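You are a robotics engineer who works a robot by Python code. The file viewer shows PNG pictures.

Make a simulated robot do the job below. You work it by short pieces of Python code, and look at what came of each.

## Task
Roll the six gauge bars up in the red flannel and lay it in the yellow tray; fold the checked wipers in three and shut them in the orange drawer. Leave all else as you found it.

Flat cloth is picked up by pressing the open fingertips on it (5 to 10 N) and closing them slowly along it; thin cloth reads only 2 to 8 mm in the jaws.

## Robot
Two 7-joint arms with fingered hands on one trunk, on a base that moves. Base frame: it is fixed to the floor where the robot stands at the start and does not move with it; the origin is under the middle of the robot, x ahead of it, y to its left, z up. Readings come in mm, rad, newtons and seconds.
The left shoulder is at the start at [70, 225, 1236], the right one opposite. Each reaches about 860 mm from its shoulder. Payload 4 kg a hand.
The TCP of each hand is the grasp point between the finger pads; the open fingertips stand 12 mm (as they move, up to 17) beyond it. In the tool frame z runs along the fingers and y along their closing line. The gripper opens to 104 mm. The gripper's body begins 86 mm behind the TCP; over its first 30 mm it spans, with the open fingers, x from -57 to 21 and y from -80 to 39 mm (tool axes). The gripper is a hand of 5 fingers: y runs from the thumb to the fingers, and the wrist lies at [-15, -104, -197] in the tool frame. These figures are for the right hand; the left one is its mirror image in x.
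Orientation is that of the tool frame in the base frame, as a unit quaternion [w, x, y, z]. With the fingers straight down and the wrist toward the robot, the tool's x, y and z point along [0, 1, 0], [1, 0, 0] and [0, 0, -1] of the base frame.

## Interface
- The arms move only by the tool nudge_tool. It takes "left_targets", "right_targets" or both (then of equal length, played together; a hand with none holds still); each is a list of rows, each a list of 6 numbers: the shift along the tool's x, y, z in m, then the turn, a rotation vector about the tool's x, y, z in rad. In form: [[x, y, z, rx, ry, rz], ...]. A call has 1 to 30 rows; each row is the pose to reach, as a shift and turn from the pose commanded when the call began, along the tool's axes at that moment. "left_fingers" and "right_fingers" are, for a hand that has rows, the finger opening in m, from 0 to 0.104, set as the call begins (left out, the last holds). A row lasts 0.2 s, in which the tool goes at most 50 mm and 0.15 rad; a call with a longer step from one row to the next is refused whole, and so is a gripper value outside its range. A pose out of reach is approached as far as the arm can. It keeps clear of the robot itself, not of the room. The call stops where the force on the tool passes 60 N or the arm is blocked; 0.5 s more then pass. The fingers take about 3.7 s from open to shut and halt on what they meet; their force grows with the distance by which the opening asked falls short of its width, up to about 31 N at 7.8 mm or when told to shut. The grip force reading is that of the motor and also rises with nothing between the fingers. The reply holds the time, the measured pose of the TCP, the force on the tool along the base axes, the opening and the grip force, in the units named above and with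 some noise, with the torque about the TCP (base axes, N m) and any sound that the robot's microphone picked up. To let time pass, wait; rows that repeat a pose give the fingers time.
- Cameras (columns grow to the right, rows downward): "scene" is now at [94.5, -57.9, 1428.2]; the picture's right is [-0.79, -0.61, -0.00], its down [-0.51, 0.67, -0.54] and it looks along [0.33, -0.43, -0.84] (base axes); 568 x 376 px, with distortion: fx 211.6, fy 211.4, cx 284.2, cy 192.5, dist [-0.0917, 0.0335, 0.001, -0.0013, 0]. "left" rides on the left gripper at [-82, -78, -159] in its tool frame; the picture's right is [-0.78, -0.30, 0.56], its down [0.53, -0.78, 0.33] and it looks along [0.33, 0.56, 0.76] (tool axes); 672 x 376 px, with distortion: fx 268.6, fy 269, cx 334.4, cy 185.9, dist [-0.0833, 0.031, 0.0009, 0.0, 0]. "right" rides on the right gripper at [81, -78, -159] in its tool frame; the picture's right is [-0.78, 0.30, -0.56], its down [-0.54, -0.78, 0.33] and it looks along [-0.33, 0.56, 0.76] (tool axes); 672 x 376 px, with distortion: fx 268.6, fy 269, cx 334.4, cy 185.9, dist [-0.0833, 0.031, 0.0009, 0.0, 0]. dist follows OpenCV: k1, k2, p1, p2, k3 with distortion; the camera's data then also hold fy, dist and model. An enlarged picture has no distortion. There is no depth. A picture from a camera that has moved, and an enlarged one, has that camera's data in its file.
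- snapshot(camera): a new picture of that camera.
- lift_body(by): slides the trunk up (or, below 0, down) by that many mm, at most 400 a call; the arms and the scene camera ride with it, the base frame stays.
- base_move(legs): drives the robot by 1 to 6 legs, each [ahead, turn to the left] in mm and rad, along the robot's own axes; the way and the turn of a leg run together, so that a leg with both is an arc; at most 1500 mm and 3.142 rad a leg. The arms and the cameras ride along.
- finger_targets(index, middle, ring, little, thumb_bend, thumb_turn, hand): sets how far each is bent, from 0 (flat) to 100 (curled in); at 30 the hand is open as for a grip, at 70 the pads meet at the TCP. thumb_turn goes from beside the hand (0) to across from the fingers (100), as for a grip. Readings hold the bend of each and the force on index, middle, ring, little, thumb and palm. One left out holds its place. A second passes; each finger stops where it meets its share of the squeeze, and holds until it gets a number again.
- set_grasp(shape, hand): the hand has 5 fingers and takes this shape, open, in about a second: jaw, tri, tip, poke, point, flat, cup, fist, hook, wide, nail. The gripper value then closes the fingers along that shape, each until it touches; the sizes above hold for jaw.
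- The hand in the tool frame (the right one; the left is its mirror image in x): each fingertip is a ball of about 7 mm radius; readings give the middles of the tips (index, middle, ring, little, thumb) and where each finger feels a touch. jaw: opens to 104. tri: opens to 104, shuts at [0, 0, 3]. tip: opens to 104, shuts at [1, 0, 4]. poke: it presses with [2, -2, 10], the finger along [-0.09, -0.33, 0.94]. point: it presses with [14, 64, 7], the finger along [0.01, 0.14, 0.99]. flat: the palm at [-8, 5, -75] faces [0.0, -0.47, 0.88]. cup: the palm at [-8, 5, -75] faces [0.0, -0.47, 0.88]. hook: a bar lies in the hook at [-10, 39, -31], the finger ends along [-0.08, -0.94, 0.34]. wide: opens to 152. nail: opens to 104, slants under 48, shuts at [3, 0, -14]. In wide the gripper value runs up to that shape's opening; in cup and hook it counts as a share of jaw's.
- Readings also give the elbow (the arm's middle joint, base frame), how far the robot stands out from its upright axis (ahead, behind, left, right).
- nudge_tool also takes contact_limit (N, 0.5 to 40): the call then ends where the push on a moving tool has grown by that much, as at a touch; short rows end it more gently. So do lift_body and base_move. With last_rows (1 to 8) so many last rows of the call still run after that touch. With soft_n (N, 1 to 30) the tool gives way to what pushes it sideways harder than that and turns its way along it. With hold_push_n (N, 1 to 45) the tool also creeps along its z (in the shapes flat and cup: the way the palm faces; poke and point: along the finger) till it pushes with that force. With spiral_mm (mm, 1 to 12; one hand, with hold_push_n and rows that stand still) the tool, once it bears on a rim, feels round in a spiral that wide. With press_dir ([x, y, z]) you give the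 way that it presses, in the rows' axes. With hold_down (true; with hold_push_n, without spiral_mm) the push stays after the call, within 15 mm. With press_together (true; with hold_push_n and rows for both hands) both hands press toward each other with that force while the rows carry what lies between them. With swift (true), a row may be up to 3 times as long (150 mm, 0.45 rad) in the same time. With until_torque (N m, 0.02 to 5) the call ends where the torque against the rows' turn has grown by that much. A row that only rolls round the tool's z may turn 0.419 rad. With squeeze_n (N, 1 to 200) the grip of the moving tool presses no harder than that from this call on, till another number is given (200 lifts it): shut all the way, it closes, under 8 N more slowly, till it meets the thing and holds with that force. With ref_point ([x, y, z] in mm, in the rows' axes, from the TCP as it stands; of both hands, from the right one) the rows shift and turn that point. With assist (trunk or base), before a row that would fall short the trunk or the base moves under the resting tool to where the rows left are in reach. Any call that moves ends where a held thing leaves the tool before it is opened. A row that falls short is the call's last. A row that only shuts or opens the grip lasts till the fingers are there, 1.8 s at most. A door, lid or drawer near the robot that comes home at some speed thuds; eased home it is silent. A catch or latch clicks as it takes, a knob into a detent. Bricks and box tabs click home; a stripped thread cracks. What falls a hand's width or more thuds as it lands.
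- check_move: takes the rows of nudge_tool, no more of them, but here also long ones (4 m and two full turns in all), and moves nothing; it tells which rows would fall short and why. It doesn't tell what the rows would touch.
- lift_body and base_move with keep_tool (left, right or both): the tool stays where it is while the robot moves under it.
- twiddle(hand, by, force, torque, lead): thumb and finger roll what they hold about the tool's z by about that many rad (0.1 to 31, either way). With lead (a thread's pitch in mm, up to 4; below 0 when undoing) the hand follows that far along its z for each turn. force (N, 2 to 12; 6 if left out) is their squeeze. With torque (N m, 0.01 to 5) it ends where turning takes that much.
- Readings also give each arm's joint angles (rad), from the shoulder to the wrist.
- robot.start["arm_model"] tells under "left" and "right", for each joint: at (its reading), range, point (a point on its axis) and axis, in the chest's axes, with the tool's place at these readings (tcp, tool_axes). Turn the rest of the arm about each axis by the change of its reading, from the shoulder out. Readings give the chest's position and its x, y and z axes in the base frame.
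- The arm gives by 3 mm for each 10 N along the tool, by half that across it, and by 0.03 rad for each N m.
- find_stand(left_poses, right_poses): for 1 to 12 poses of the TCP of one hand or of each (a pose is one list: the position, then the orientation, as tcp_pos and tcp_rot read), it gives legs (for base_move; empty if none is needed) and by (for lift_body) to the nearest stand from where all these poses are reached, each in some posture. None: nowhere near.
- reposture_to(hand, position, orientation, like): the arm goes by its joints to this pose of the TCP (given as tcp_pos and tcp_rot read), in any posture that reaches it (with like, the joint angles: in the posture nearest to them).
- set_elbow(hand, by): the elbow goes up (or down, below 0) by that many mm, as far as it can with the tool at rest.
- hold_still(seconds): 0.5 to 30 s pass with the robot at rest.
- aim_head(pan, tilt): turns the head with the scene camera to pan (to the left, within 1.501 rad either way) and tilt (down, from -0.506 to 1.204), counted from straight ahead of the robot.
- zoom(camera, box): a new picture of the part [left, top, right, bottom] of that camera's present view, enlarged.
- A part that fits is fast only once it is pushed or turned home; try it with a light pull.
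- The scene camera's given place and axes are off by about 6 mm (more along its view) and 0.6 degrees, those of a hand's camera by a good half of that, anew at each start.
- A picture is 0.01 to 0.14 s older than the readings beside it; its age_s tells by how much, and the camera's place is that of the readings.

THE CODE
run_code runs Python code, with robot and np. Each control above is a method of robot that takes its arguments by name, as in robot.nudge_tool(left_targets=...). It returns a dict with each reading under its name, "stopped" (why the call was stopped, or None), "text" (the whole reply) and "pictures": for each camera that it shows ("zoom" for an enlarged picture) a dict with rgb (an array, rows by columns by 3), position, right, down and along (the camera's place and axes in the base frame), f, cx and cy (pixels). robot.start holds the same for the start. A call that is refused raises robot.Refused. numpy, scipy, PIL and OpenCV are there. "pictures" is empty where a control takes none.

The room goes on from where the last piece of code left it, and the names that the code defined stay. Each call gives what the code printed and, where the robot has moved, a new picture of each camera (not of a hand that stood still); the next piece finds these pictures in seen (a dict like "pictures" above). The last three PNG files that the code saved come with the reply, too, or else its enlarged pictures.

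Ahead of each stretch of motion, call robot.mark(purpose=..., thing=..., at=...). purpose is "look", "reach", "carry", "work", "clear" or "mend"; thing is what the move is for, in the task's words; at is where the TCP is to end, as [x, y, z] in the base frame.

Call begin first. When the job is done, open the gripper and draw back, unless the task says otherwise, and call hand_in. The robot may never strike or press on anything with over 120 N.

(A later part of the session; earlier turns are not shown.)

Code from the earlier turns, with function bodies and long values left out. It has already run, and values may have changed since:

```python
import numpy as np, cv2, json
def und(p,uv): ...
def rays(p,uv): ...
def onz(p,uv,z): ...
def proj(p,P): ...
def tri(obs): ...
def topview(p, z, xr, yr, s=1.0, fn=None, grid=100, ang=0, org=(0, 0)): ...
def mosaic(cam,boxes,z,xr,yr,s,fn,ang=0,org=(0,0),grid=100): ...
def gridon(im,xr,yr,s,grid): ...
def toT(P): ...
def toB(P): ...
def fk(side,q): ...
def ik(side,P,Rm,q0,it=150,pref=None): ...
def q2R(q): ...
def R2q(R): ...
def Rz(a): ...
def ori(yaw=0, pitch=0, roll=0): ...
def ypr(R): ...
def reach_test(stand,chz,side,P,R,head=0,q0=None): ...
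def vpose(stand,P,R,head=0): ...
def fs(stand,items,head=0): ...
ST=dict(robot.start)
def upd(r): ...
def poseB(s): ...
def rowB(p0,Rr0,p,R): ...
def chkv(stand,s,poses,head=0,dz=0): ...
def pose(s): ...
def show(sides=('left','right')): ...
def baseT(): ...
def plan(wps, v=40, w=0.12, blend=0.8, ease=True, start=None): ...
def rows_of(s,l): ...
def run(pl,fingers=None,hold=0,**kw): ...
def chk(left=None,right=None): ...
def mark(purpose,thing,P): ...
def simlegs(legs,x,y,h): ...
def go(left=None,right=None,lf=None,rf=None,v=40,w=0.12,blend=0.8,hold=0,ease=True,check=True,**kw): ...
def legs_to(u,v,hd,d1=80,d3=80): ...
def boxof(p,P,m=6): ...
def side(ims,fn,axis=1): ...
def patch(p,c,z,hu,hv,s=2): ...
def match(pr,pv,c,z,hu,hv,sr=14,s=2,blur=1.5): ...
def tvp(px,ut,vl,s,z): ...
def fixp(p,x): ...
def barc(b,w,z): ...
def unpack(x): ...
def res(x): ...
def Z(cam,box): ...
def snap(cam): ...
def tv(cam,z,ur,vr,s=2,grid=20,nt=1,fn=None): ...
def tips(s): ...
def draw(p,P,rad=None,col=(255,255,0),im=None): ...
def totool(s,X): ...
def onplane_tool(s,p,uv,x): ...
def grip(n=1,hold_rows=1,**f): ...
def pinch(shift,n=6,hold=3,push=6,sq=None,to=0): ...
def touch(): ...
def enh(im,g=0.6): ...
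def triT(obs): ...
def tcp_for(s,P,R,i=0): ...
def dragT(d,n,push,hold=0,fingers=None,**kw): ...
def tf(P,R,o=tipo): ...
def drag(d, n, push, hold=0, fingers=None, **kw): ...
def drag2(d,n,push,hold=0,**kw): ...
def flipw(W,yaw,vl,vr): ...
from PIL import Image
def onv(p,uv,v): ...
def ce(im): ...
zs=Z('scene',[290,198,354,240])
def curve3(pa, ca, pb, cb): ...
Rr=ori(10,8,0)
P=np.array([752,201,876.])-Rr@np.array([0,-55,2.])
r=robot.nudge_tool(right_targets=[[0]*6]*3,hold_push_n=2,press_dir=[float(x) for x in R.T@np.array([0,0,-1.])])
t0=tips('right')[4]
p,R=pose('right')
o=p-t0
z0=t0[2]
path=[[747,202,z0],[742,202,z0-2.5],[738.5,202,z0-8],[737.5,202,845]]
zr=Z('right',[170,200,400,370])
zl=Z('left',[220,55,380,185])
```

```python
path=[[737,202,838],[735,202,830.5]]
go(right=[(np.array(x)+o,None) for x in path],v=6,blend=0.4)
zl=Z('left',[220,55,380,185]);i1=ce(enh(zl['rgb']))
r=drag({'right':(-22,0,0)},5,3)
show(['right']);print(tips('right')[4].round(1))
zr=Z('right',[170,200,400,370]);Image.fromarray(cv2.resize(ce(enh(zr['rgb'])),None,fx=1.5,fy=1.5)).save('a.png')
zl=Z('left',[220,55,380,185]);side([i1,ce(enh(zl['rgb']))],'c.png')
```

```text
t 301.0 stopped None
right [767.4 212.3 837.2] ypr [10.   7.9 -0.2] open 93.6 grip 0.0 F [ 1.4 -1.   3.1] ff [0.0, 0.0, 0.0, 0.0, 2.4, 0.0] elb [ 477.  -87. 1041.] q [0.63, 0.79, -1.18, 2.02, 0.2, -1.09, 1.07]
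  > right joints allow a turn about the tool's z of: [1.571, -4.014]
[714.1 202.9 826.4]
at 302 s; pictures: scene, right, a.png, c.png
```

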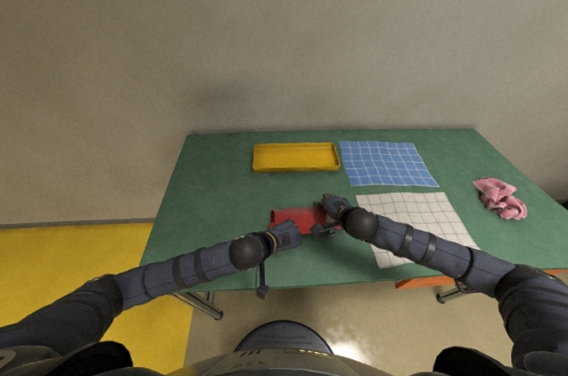

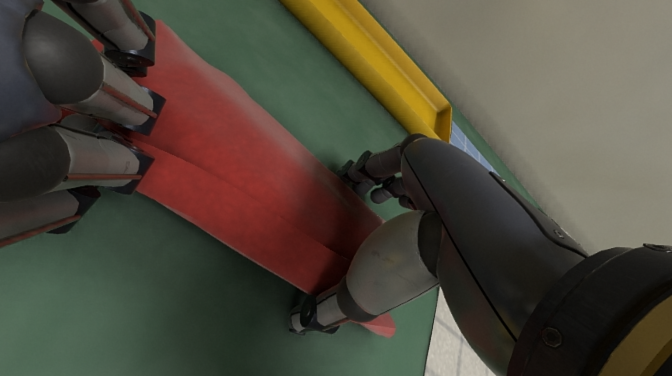

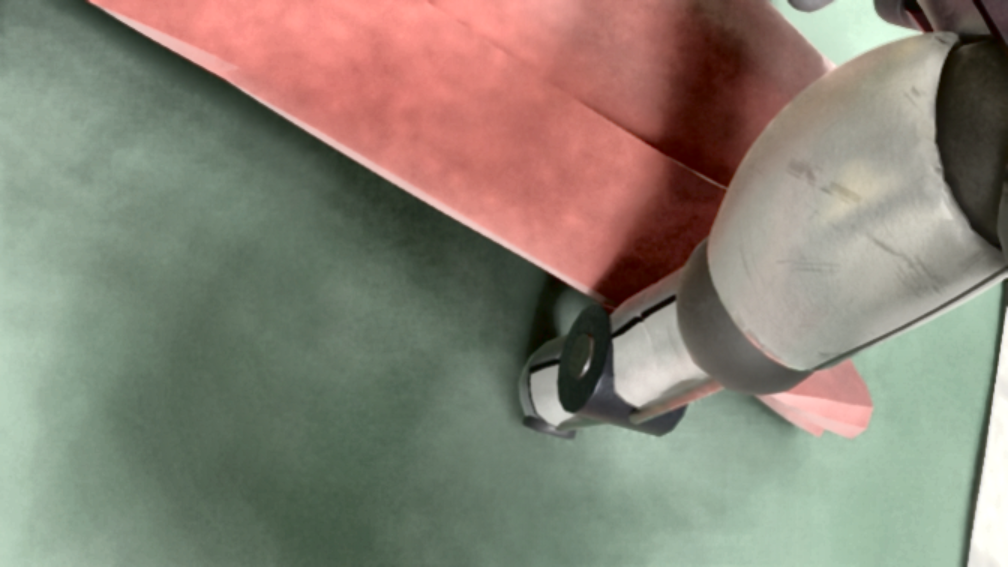

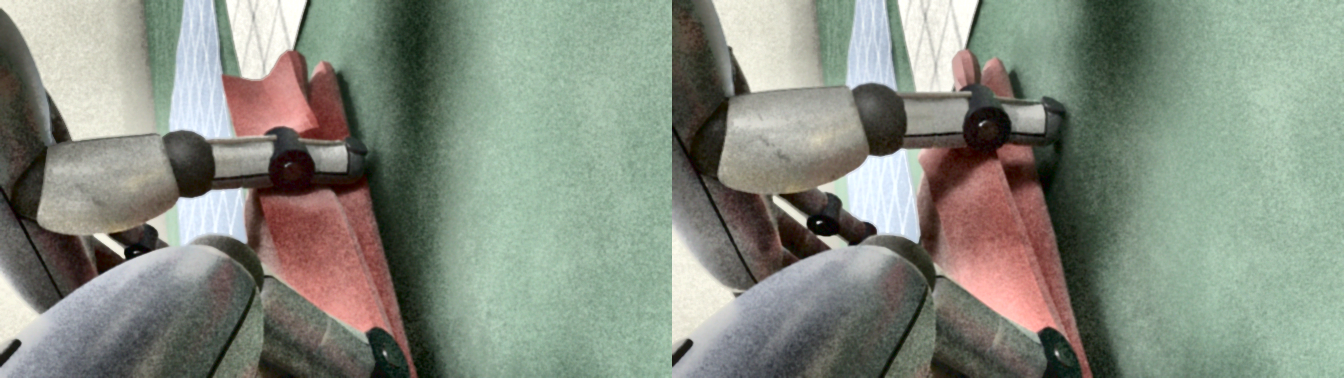

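```python
Rr=ori(15,37,0);th=np.array([0.2,-19.5,2.8])
p,R=pose('right')
P1=np.array([753,203,874.])-Rr@th
mark('mend','red flannel, hem of the flap',P1)
W=[(p+[4,0,30],ori(10,12,0)),(np.array([772,208,895.]),ori(13,26,0)),(P1,Rr)]
chk(None,W)
go(right=W,rf=25,v=12,w=0.07,hold=1)
show(['right']);print(tips('right').round(1),ST['right_fingertips'])
zr=Z('right',[200,150,430,320]);Image.fromarray(cv2.resize(ce(enh(zr['rgb'])),None,fx=1.5,fy=1.5)).save('a.png')
zl=Z('left',[220,55,380,185]);Image.fromarray(cv2.resize(ce(enh(zl['rgb'])),None,fx=1.5,fy=1.5)).save('c.png')
```

```text
chk: every row is in reach
t 304.4 stopped None
right [765.  205.4 887. ] ypr [15.2 37.2 -0.2] open 23.4 grip 0.2 F [-0.7  1.3 -0.3] ff [0.0, 0.0, 0.0, 0.0, 0.1, 0.0] elb [ 399. -113. 1034.] q [0.3, 0.92, -1.04, 2.13, -0.6, -0.74, 1.45]
  > right joints allow a turn about the tool's z of: [2.269, -5.236]
[[781.  215.8 895.8]
 [784.2 199.4 895.1]
 [787.9 182.8 898.9]
 [786.6 166.4 909. ]
 [751.7 201.8 872.7]] [[5.9, 19.8, 4.0], [-10.8, 18.4, 3.9], [-27.8, 20.1, 0.5], [-43.4, 21.8, -10.9], [0.0, -19.6, 3.1]]
at 305 s; pictures: scene, right, a.png, c.png
```

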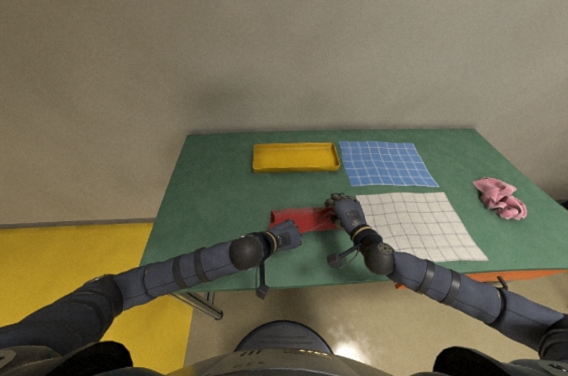

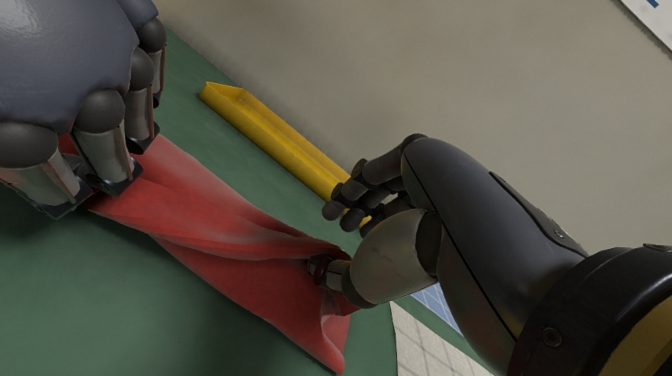

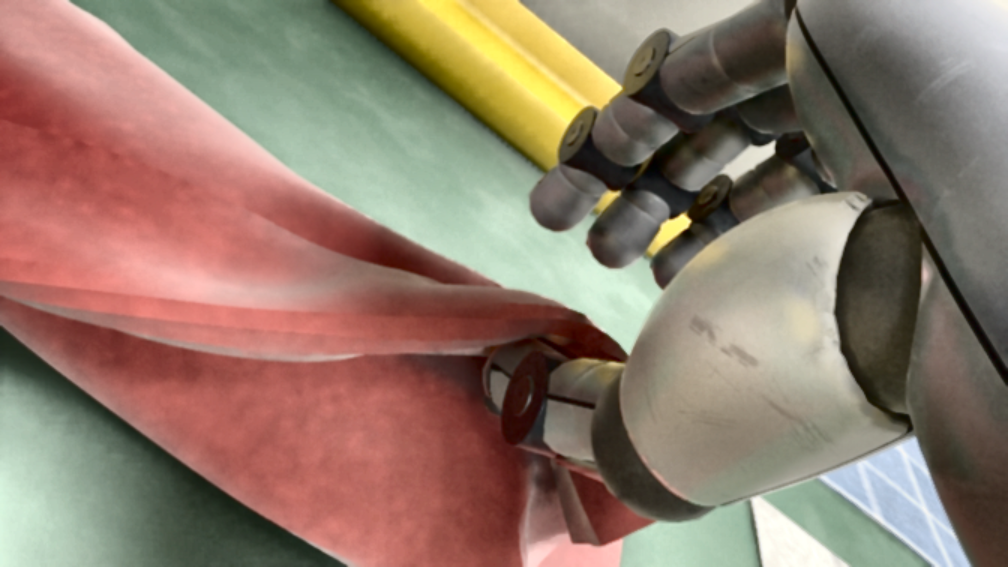

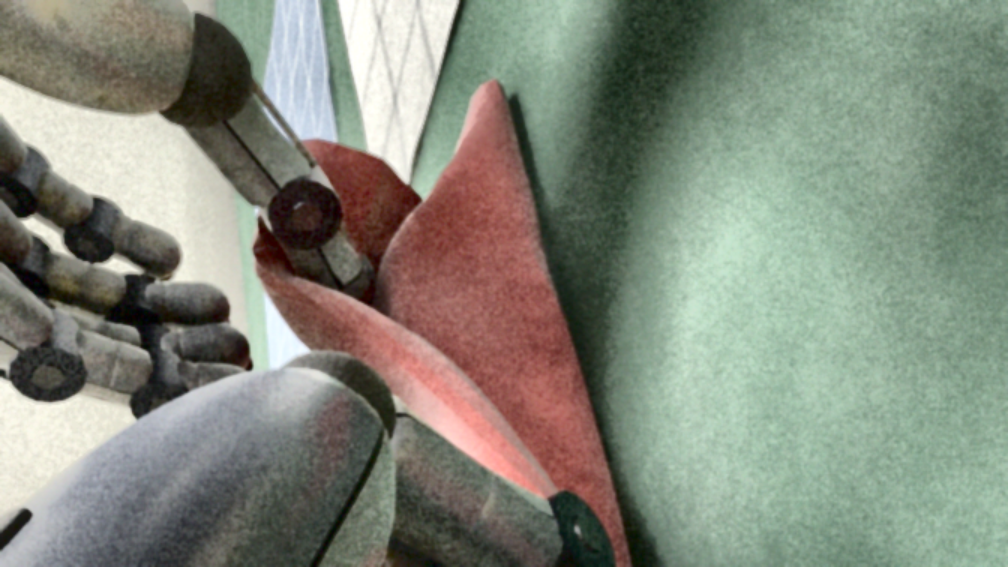

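```python
zs=Z('scene',[295,195,355,240]);Image.fromarray(cv2.resize(ce(enh(zs['rgb'])),None,fx=1.5,fy=1.5)).save('b.png')
zr=Z('right',[60,110,380,376]);Image.fromarray(cv2.resize(ce(enh(zr['rgb'])),None,fx=1.5,fy=1.5)).save('a.png')
```

```text
at 305 s; pictures: b.png, a.png
```

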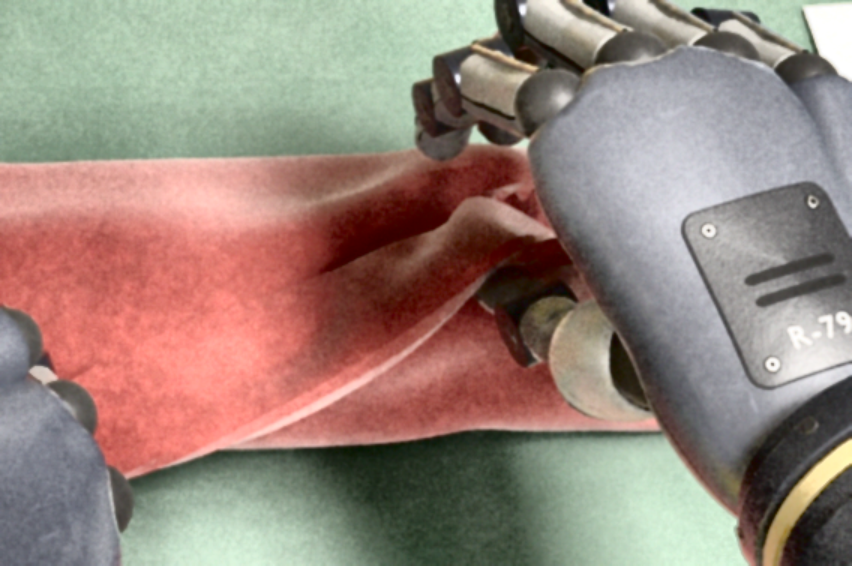

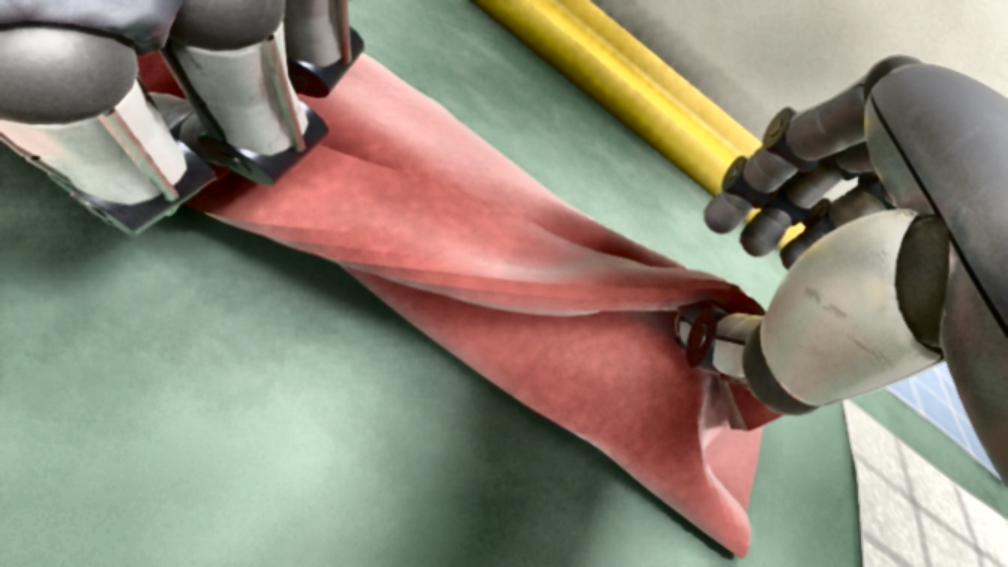

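```python
print(curve3(zs,np.array([[325,270],[360,256],[400,241],[440,226],[455,210],[475,198]])/1.5,zr,np.array([[440,190],[520,226],[560,243],[600,257],[680,268],[735,285],[765,305]])/1.5))
print(curve3(zs,np.array([[300,420],[380,372],[440,322],[480,282]])/1.5,zr,np.array([[330,260],[440,295],[520,313],[600,314],[680,310]])/1.5))
# the flap's lower layer on the far slope
print(curve3(zs,np.array([[330,160],[400,155],[460,148]])/1.5,zr,np.array([[440,105],[560,200],[620,235],[680,268]])/1.5))
```

```text
[[759.6 241.4 858.4   0.1]
 [760.5 232.8 863.2   0. ]
 [760.8 223.2 869.3   0.1]
 [761.5 213.6 874.7   0.1]
 [766.9 208.7 873.7   0.1]
 [769.9 203.1 874.3   0.1]]
[[720.7 252.3 850.5   0. ]
 [727.4 232.4 861.5   0. ]
 [736.4 217.1 869.6   0. ]
 [747.7 204.9 869.4   4. ]]
[[799.6 233.2 849.7   0.1]
 [797.5 215.1 854.2   0. ]
 [796.1 199.7 858.6  11.1]]
at 305 s; pictures: none, as the robot has not moved
```

```python
Rr=ori(15,-2,0);R1=ori(15,18,0)
W=[(np.array([751.5,202,871.])-R1@np.array([0,-18,3.]),R1),(np.array([750,202,869.])-Rr@np.array([0,-16,3.]),Rr)]
go(right=W,rf=17,v=10,w=0.08)
show(['right']);print(tips('right').round(1))
zs=Z('scene',[295,195,355,240]);Image.fromarray(cv2.resize(ce(enh(zs['rgb'])),None,fx=1.5,fy=1.5)).save('b.png')
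zr=Z('right',[200,150,430,320]);Image.fromarray(cv2.resize(ce(enh(zr['rgb'])),None,fx=1.5,fy=1.5)).save('a.png')
zl=Z('left',[220,55,380,185]);Image.fromarray(cv2.resize(ce(enh(zl['rgb'])),None,fx=1.5,fy=1.5)).save('c.png')
```

```text
t 307.1 stopped None
right [765.8 206.2 870.9] ypr [14.9 -2.   0.2] open 16.8 grip 0.0 F [-0.1  0.3  0.6] ff [0.0, 0.0, 0.0, 0.0, 0.0, 0.0] elb [ 506.  -95. 1078.] q [0.82, 0.82, -1.21, 2.02, 0.58, -1.16, 0.88]
  > right joints allow a turn about the tool's z of: [2.094, -3.665]
[[780.  216.4 866.2]
 [783.7 199.9 866. ]
 [788.9 183.5 870.3]
 [794.7 169.  882. ]
 [749.5 202.2 868.2]]
at 307 s; pictures: scene, right, b.png, a.png, c.png
```

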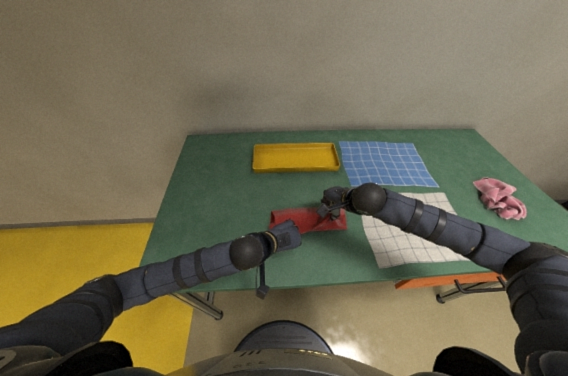

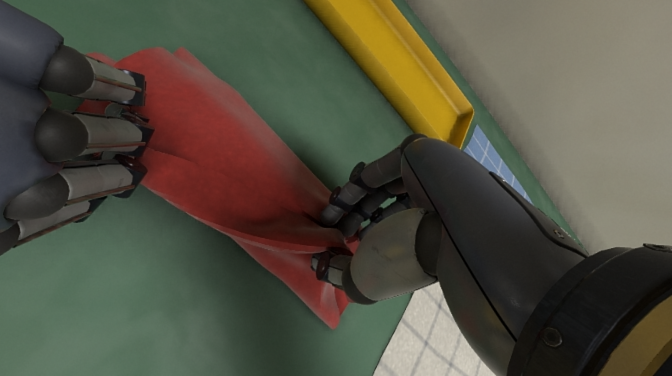

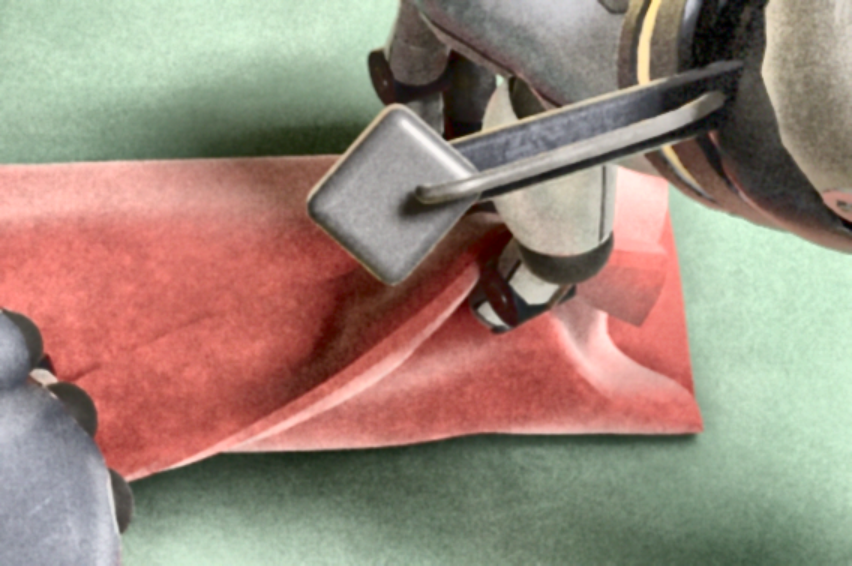

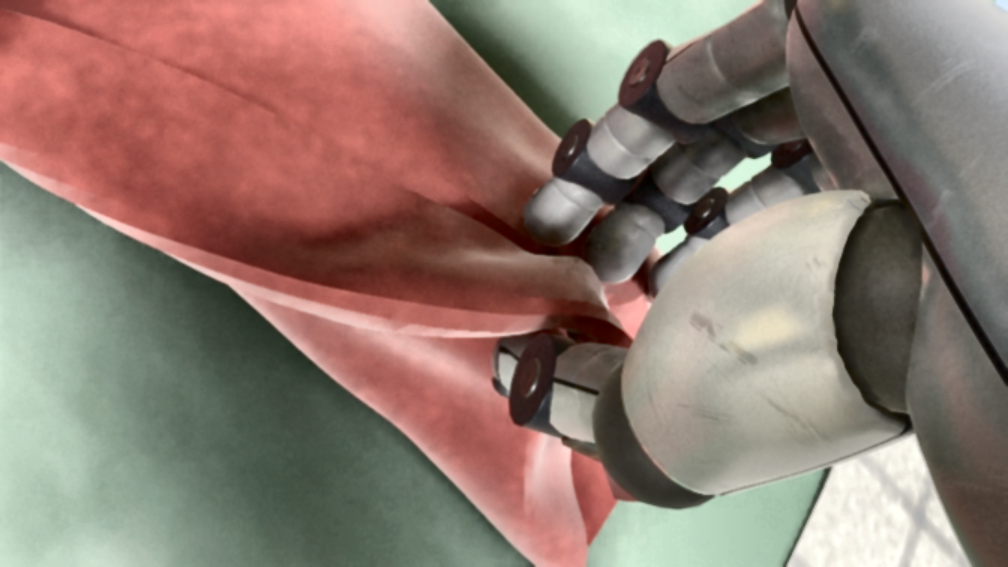

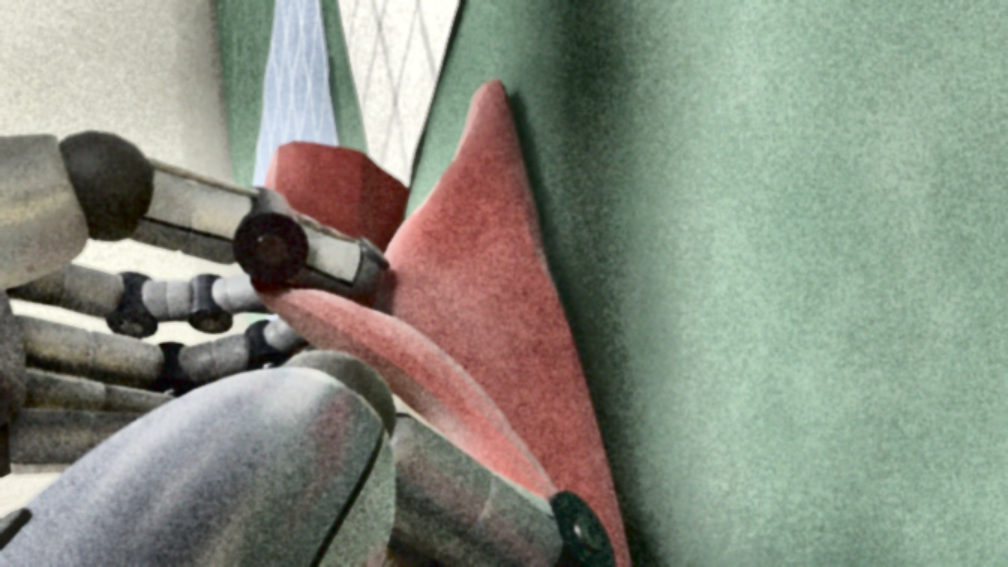

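```python
p,R=pose('right')
go(right=[(p+[-10,-2,-1.2],None),(p+[-28,-6,-1.2],None)],rf=12,v=5,blend=0.4)
show(['right']);print(tips('right').round(1))
zr=Z('right',[200,150,430,320]);Image.fromarray(cv2.resize(ce(enh(zr['rgb'])),None,fx=1.5,fy=1.5)).save('a.png')
zl=Z('left',[220,55,380,185]);Image.fromarray(cv2.resize(ce(enh(zl['rgb'])),None,fx=1.5,fy=1.5)).save('c.png')
```

```text
t 309.1 stopped None
right [738.6 200.5 870.2] ypr [14.9 -1.8  0.2] open 5.9 grip 1.1 F [0.9 0.7 0.3] ff [0.0, 0.0, 0.0, 0.0, 0.1, 0.0] elb [ 489. -106. 1080.] q [0.78, 0.88, -1.21, 2.11, 0.54, -1.17, 0.92]
  > right joints allow a turn about the tool's z of: [1.047, -3.84]
[[748.1 208.9 866.4]
 [750.9 192.  866. ]
 [751.  175.3 869.9]
 [756.7 160.9 881.7]
 [729.8 198.2 867.3]]
at 309 s; pictures: scene, right, a.png, c.png
```

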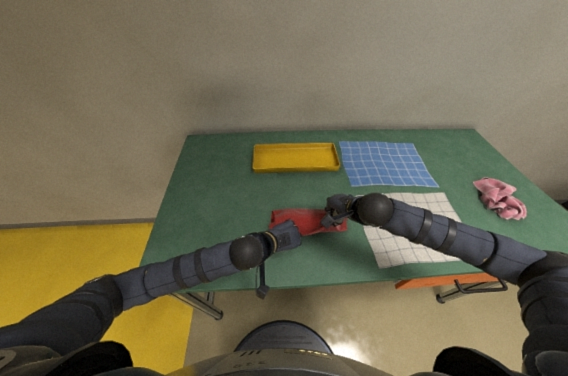

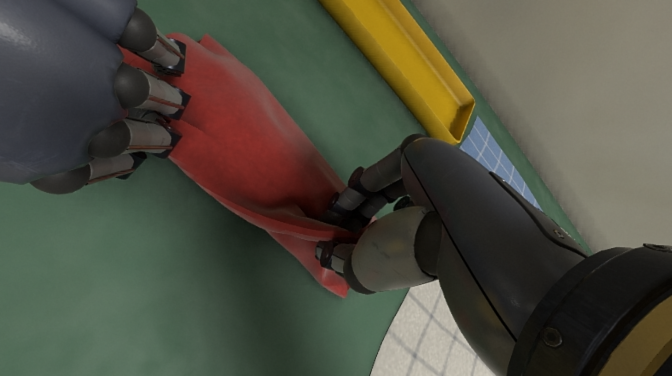

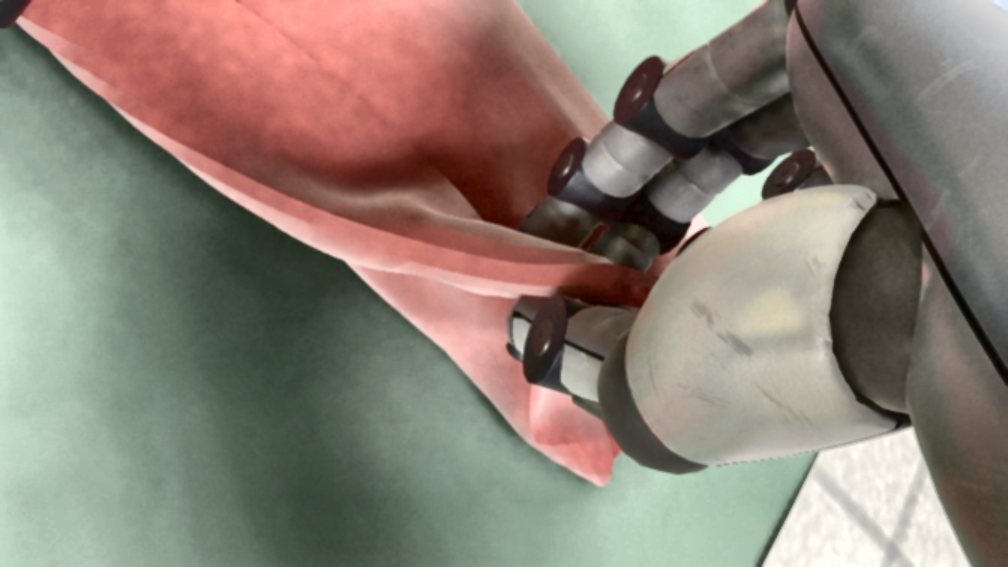

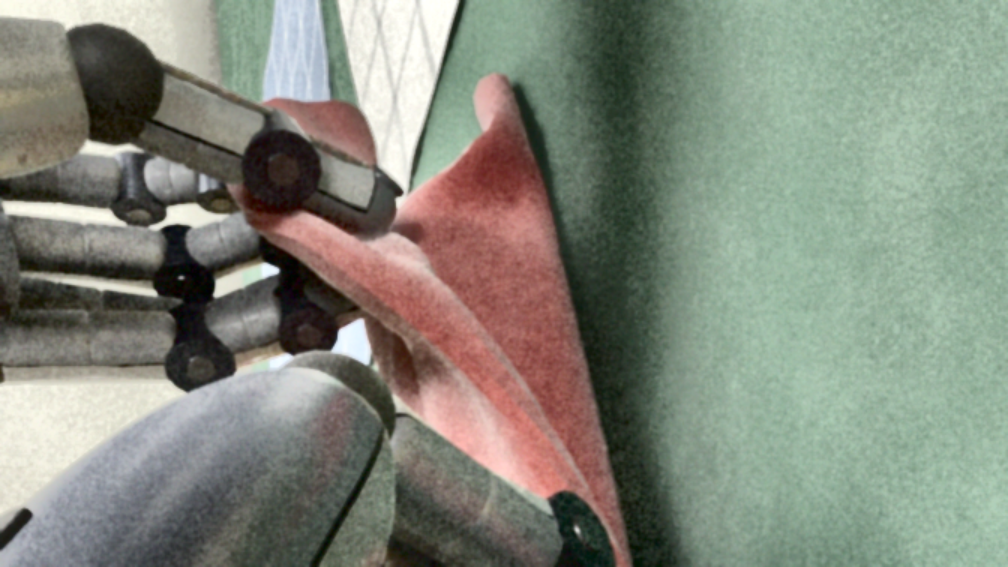

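```python
p,R=pose('right');o=p-tips('right')[0]
path=[[736,207,863],[722,205,850],[713,204,838]]
go(right=[(np.array(x)+o,None) for x in path],v=7,blend=0.4)
show(['right']);print(tips('right').round(1))
zr=Z('right',[200,150,430,320]);Image.fromarray(cv2.resize(ce(enh(zr['rgb'])),None,fx=1.5,fy=1.5)).save('a.png')
zl=Z('left',[220,55,380,185]);Image.fromarray(cv2.resize(ce(enh(zl['rgb'])),None,fx=1.5,fy=1.5)).save('c.png')
```

```text
t 311.3 stopped None
right [708.3 197.4 857. ] ypr [15.1  0.5 -0.3] open 7.4 grip 0.3 F [ 4.5 -0.4 26.9] ff [0.0, 12.6, 0.0, 0.0, 0.0, 0.0] elb [ 464. -117. 1075.] q [0.68, 0.93, -1.22, 2.19, 0.4, -1.14, 0.99]
  > right joints allow a turn about the tool's z of: [1.047, -4.014]
[[715.1 205.5 852.1]
 [721.3 189.5 854.5]
 [720.7 172.3 857.2]
 [725.8 157.8 870. ]
 [698.4 194.7 853.3]]
at 312 s; pictures: scene, right, a.png, c.png
```

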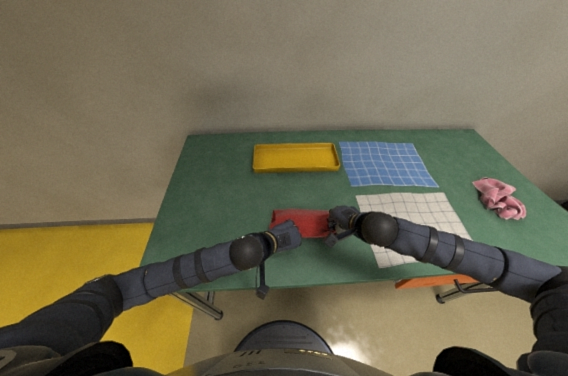

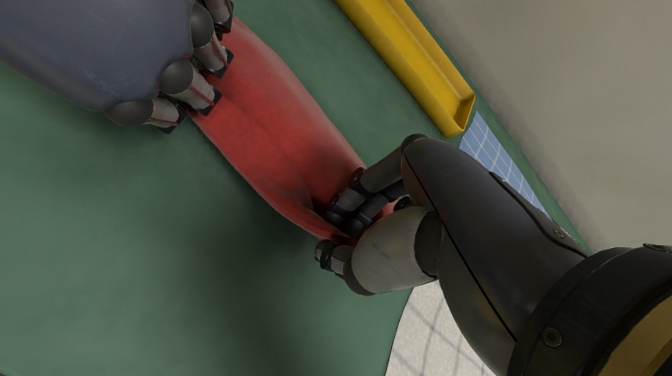

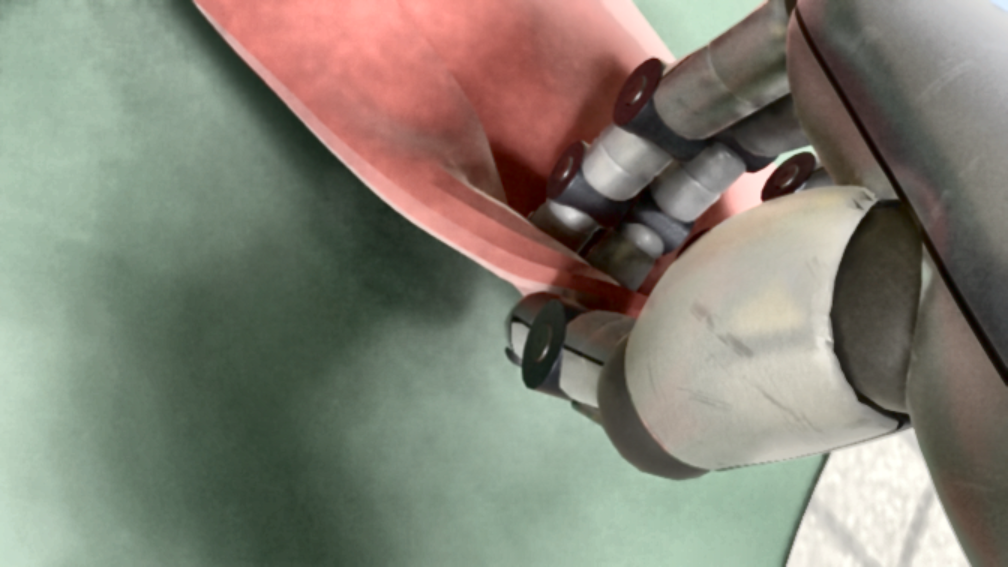

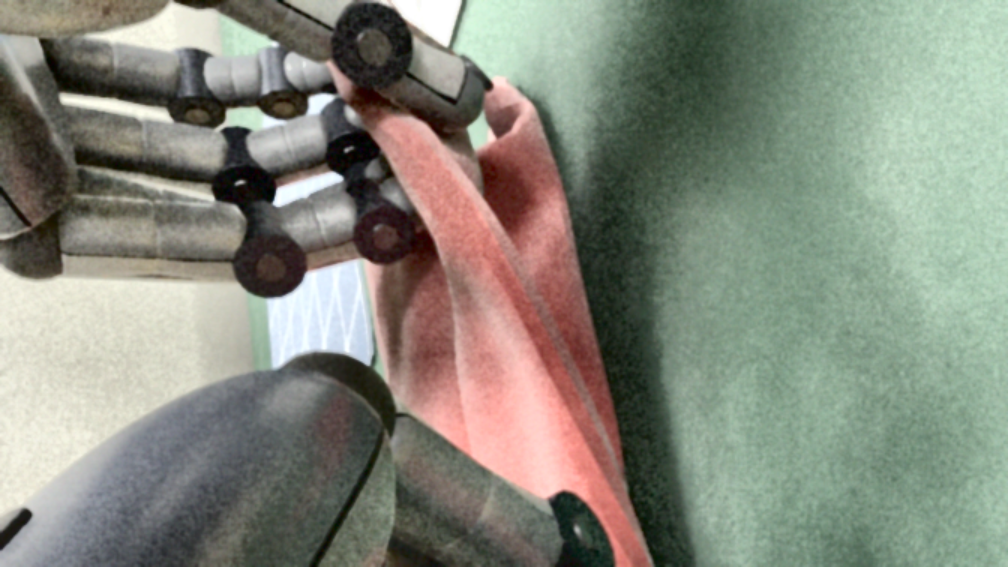

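```python
off=np.array([5,2,15.])
path=[[705,197,858],[693,195,855],[687,194,845]]
p,R=pose('right')
pl_=[(np.array(x)+off,R) for x in [[707,197,857],[700,196,857],[693,195,855],[688,194,850],[686,194,844]]]
r=upd(robot.nudge_tool(right_targets=rows_of('right',pl_)))
show(['right']);print(tips('right').round(1))
zr=Z('right',[200,150,430,320]);Image.fromarray(cv2.resize(ce(enh(zr['rgb'])),None,fx=1.5,fy=1.5)).save('a.png')
zl=Z('left',[220,45,380,175]);Image.fromarray(cv2.resize(ce(enh(zl['rgb'])),None,fx=1.5,fy=1.5)).save('c.png')
```

```text
t 313.5 stopped None
right [685.7 194.4 845.3] ypr [14.9 -1.9  0.3] open 6.6 grip 0.9 F [ 0.4  1.1 -0.4] ff [0.0, 0.1, 0.0, 0.0, 0.0, 0.0] elb [ 456. -123. 1077.] q [0.66, 0.96, -1.26, 2.22, 0.39, -1.15, 1.02]
  > right joints allow a turn about the tool's z of: [1.047, -4.014]
[[692.3 202.4 840.1]
 [697.7 186.4 840.7]
 [698.1 169.3 845. ]
 [703.6 154.7 857.6]
 [675.6 191.6 842. ]]
at 313 s; pictures: scene, right, a.png, c.png
```

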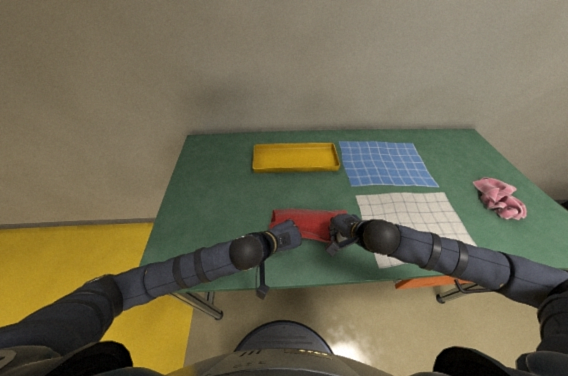

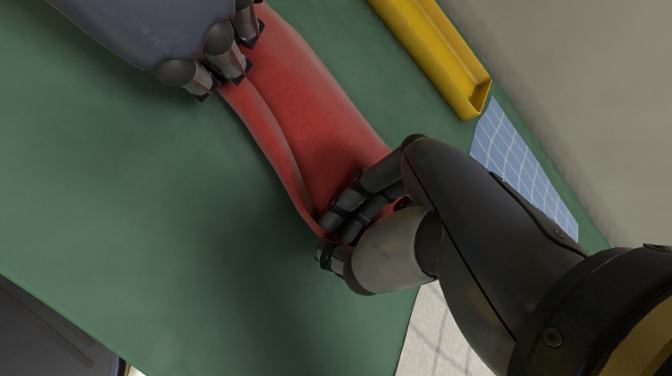

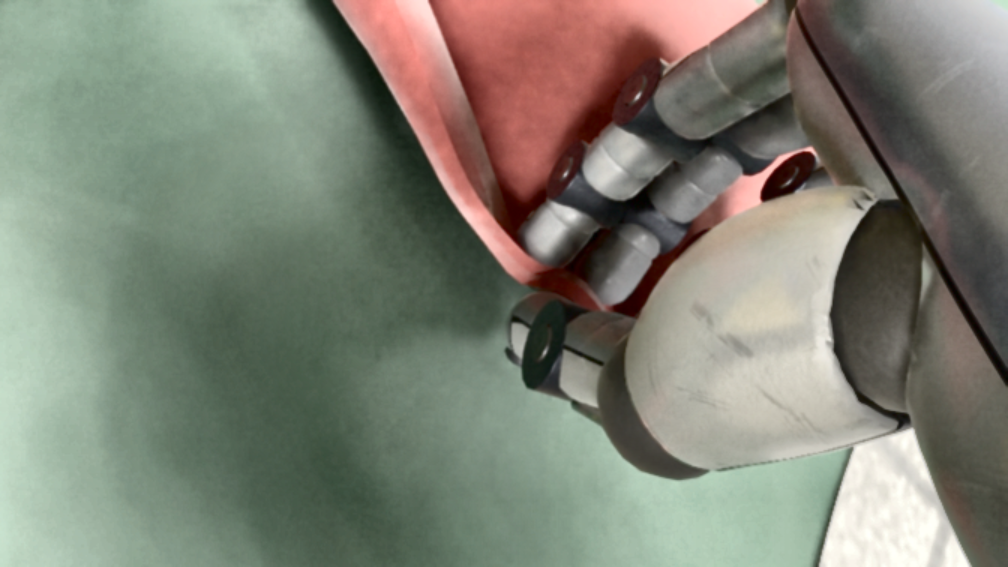

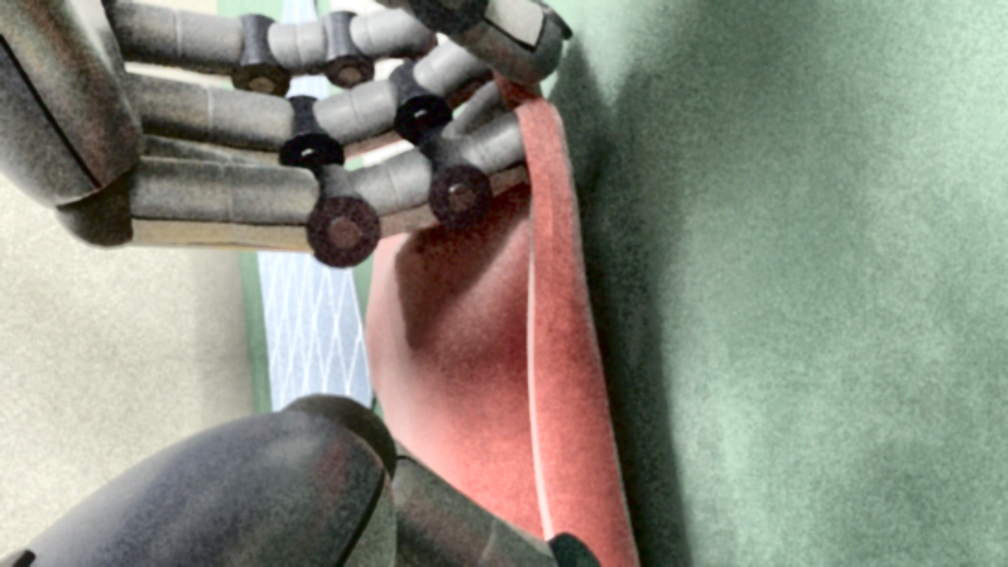

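```python
pL,RL=pose('left');pR,RR=pose('right')
L=[(pL+[-1,0,-2],None),(pL+[-8,0,-3],None),(pL+[-45,0,-3],None),(pL+[-60,10,45],None)]
Rr=[(pR+[-5,0,-8],None),(pR+[-12,-1,-11],None),(pR+[-40,-3,-11],None),(pR+[-45,-3,40],None)]
chk(L,Rr)
go(left=L,right=Rr,lf=18,v=[4,6,12,25])
show()
t=tv('scene',824,(640,860),(100,440),3,20,2);Image.fromarray(ce(enh(t))).save('c.png')
pl=snap('left');pr=snap('right')
side([enh(pl['rgb']),enh(pr['rgb'])],'b.png')
```

```text
chk: every row is in reach
t 315.0 stopped stopped in row 6 (right hand): the held thing left the tool; the commanded pose is now the measured one
left [682.7 351.  836.2] ypr [-80.2   0.3  34.9] open 18.3 grip 0.0 F [ 1.4  0.6 -0.2] ff [0.1, 0.0, 0.1, 0.0, 0.1, 0.1] elb [493. 737. 970.] q [0.42, 0.54, -1.22, 2.13, 0.05, -1.05, -0.14]
right [662.2 192.5 834.4] ypr [14.9 -1.8  0.3] open 12.5 grip 0.0 F [ 1.8  1.7 -1. ] ff [0.0, 0.0, 0.0, 0.0, 0.0, 0.1] elb [ 441. -127. 1074.] q [0.6, 0.98, -1.27, 2.26, 0.31, -1.14, 1.06]
  > left joints allow a turn about the tool's z of: [2.793, -1.745]
  > right joints allow a turn about the tool's z of: [1.047, -4.189]
  > stopped in row 6 (right hand): the held thing left the tool; the commanded pose is now the measured one
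at 315 s; pictures: scene, right, left, c.png, b.png
```

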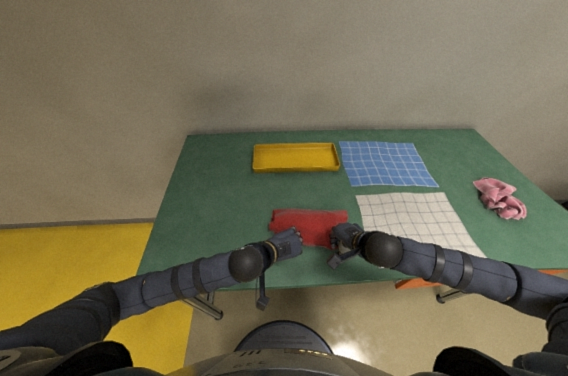

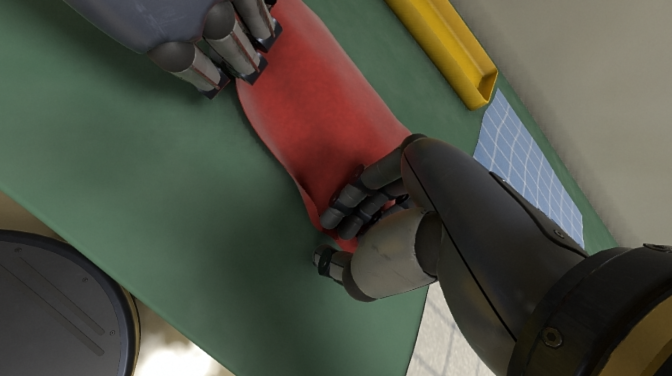

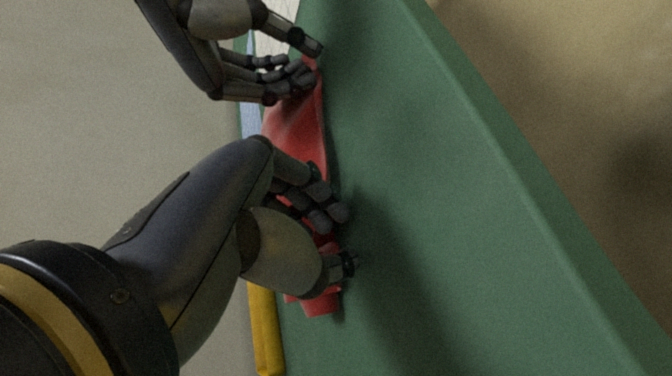

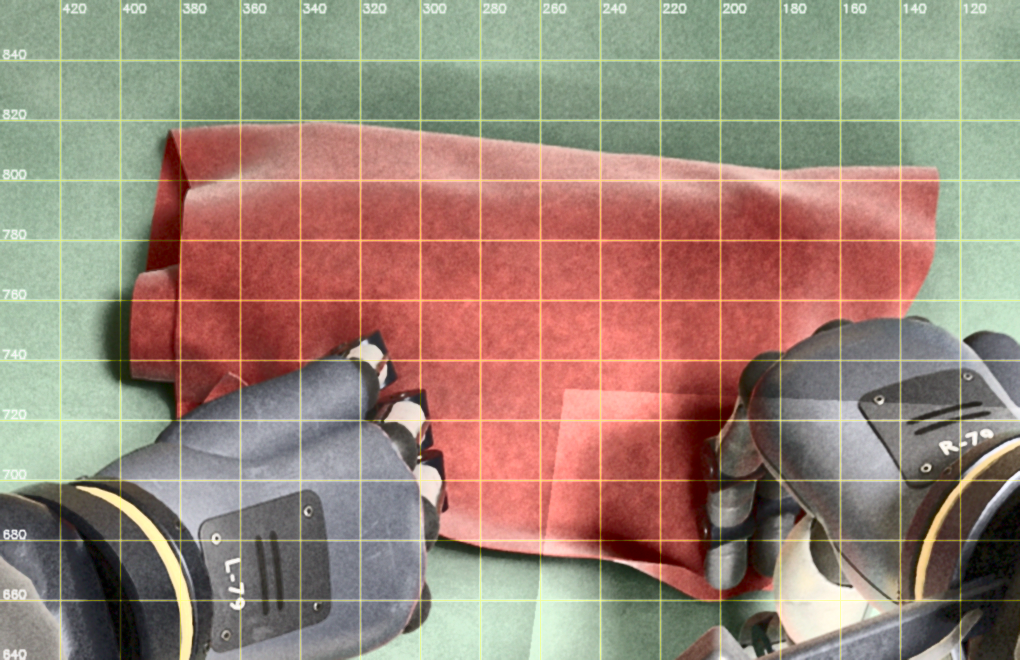

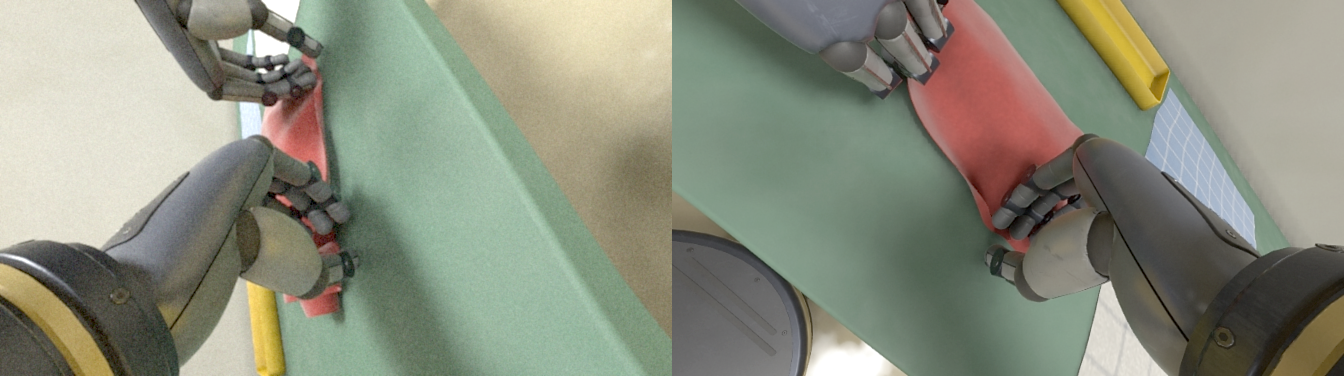

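```python
mark('clear','red flannel',[650,200,900])
pL,RL=pose('left');pR,RR=pose('right')
L=[(pL+[-20,0,0],None),(pL+[-32,10,25],None),([665,430,905],ori(-55,0,15))]
Rr=[(pR+[-18,-1,0],None),(pR+[-25,-2,25],None),([660,170,905],ori(10,0,0))]
chk(L,Rr)
go(left=L,right=Rr,v=[10,20,35])
show()
t=tv('scene',824,(640,860),(100,440),3,20,1);Image.fromarray(ce(enh(t))).save('c.png')
pl=snap('left');pr=snap('right')
side([enh(pl['rgb']),enh(pr['rgb'])],'b.png')
```

```text
chk: every row is in reach
t 317.5 stopped None
left [664.6 429.7 904.4] ypr [-55.1  -0.   15. ] open 18.3 grip 0.1 F [ 0.8 -0.3  0.7] ff [0.0, 0.0, 0.0, 0.1, 0.1, 0.0] elb [483. 768. 983.] q [0.38, 0.63, -0.9, 2.39, 0.36, -1.43, 0.18]
right [660.1 170.6 905.5] ypr [ 9.9 -0.   0. ] open 13.7 grip 0.2 F [-0.3  1.1  0.6] ff [0.0, 0.0, 0.0, 0.0, 0.0, 0.1] elb [ 434. -146. 1106.] q [0.66, 1.09, -1.16, 2.44, 0.43, -1.28, 1.11]
  > left joints allow a turn about the tool's z of: [4.189, -1.745]
  > right joints allow a turn about the tool's z of: [0.698, -4.363]
at 317 s; pictures: scene, right, left, c.png, b.png
```

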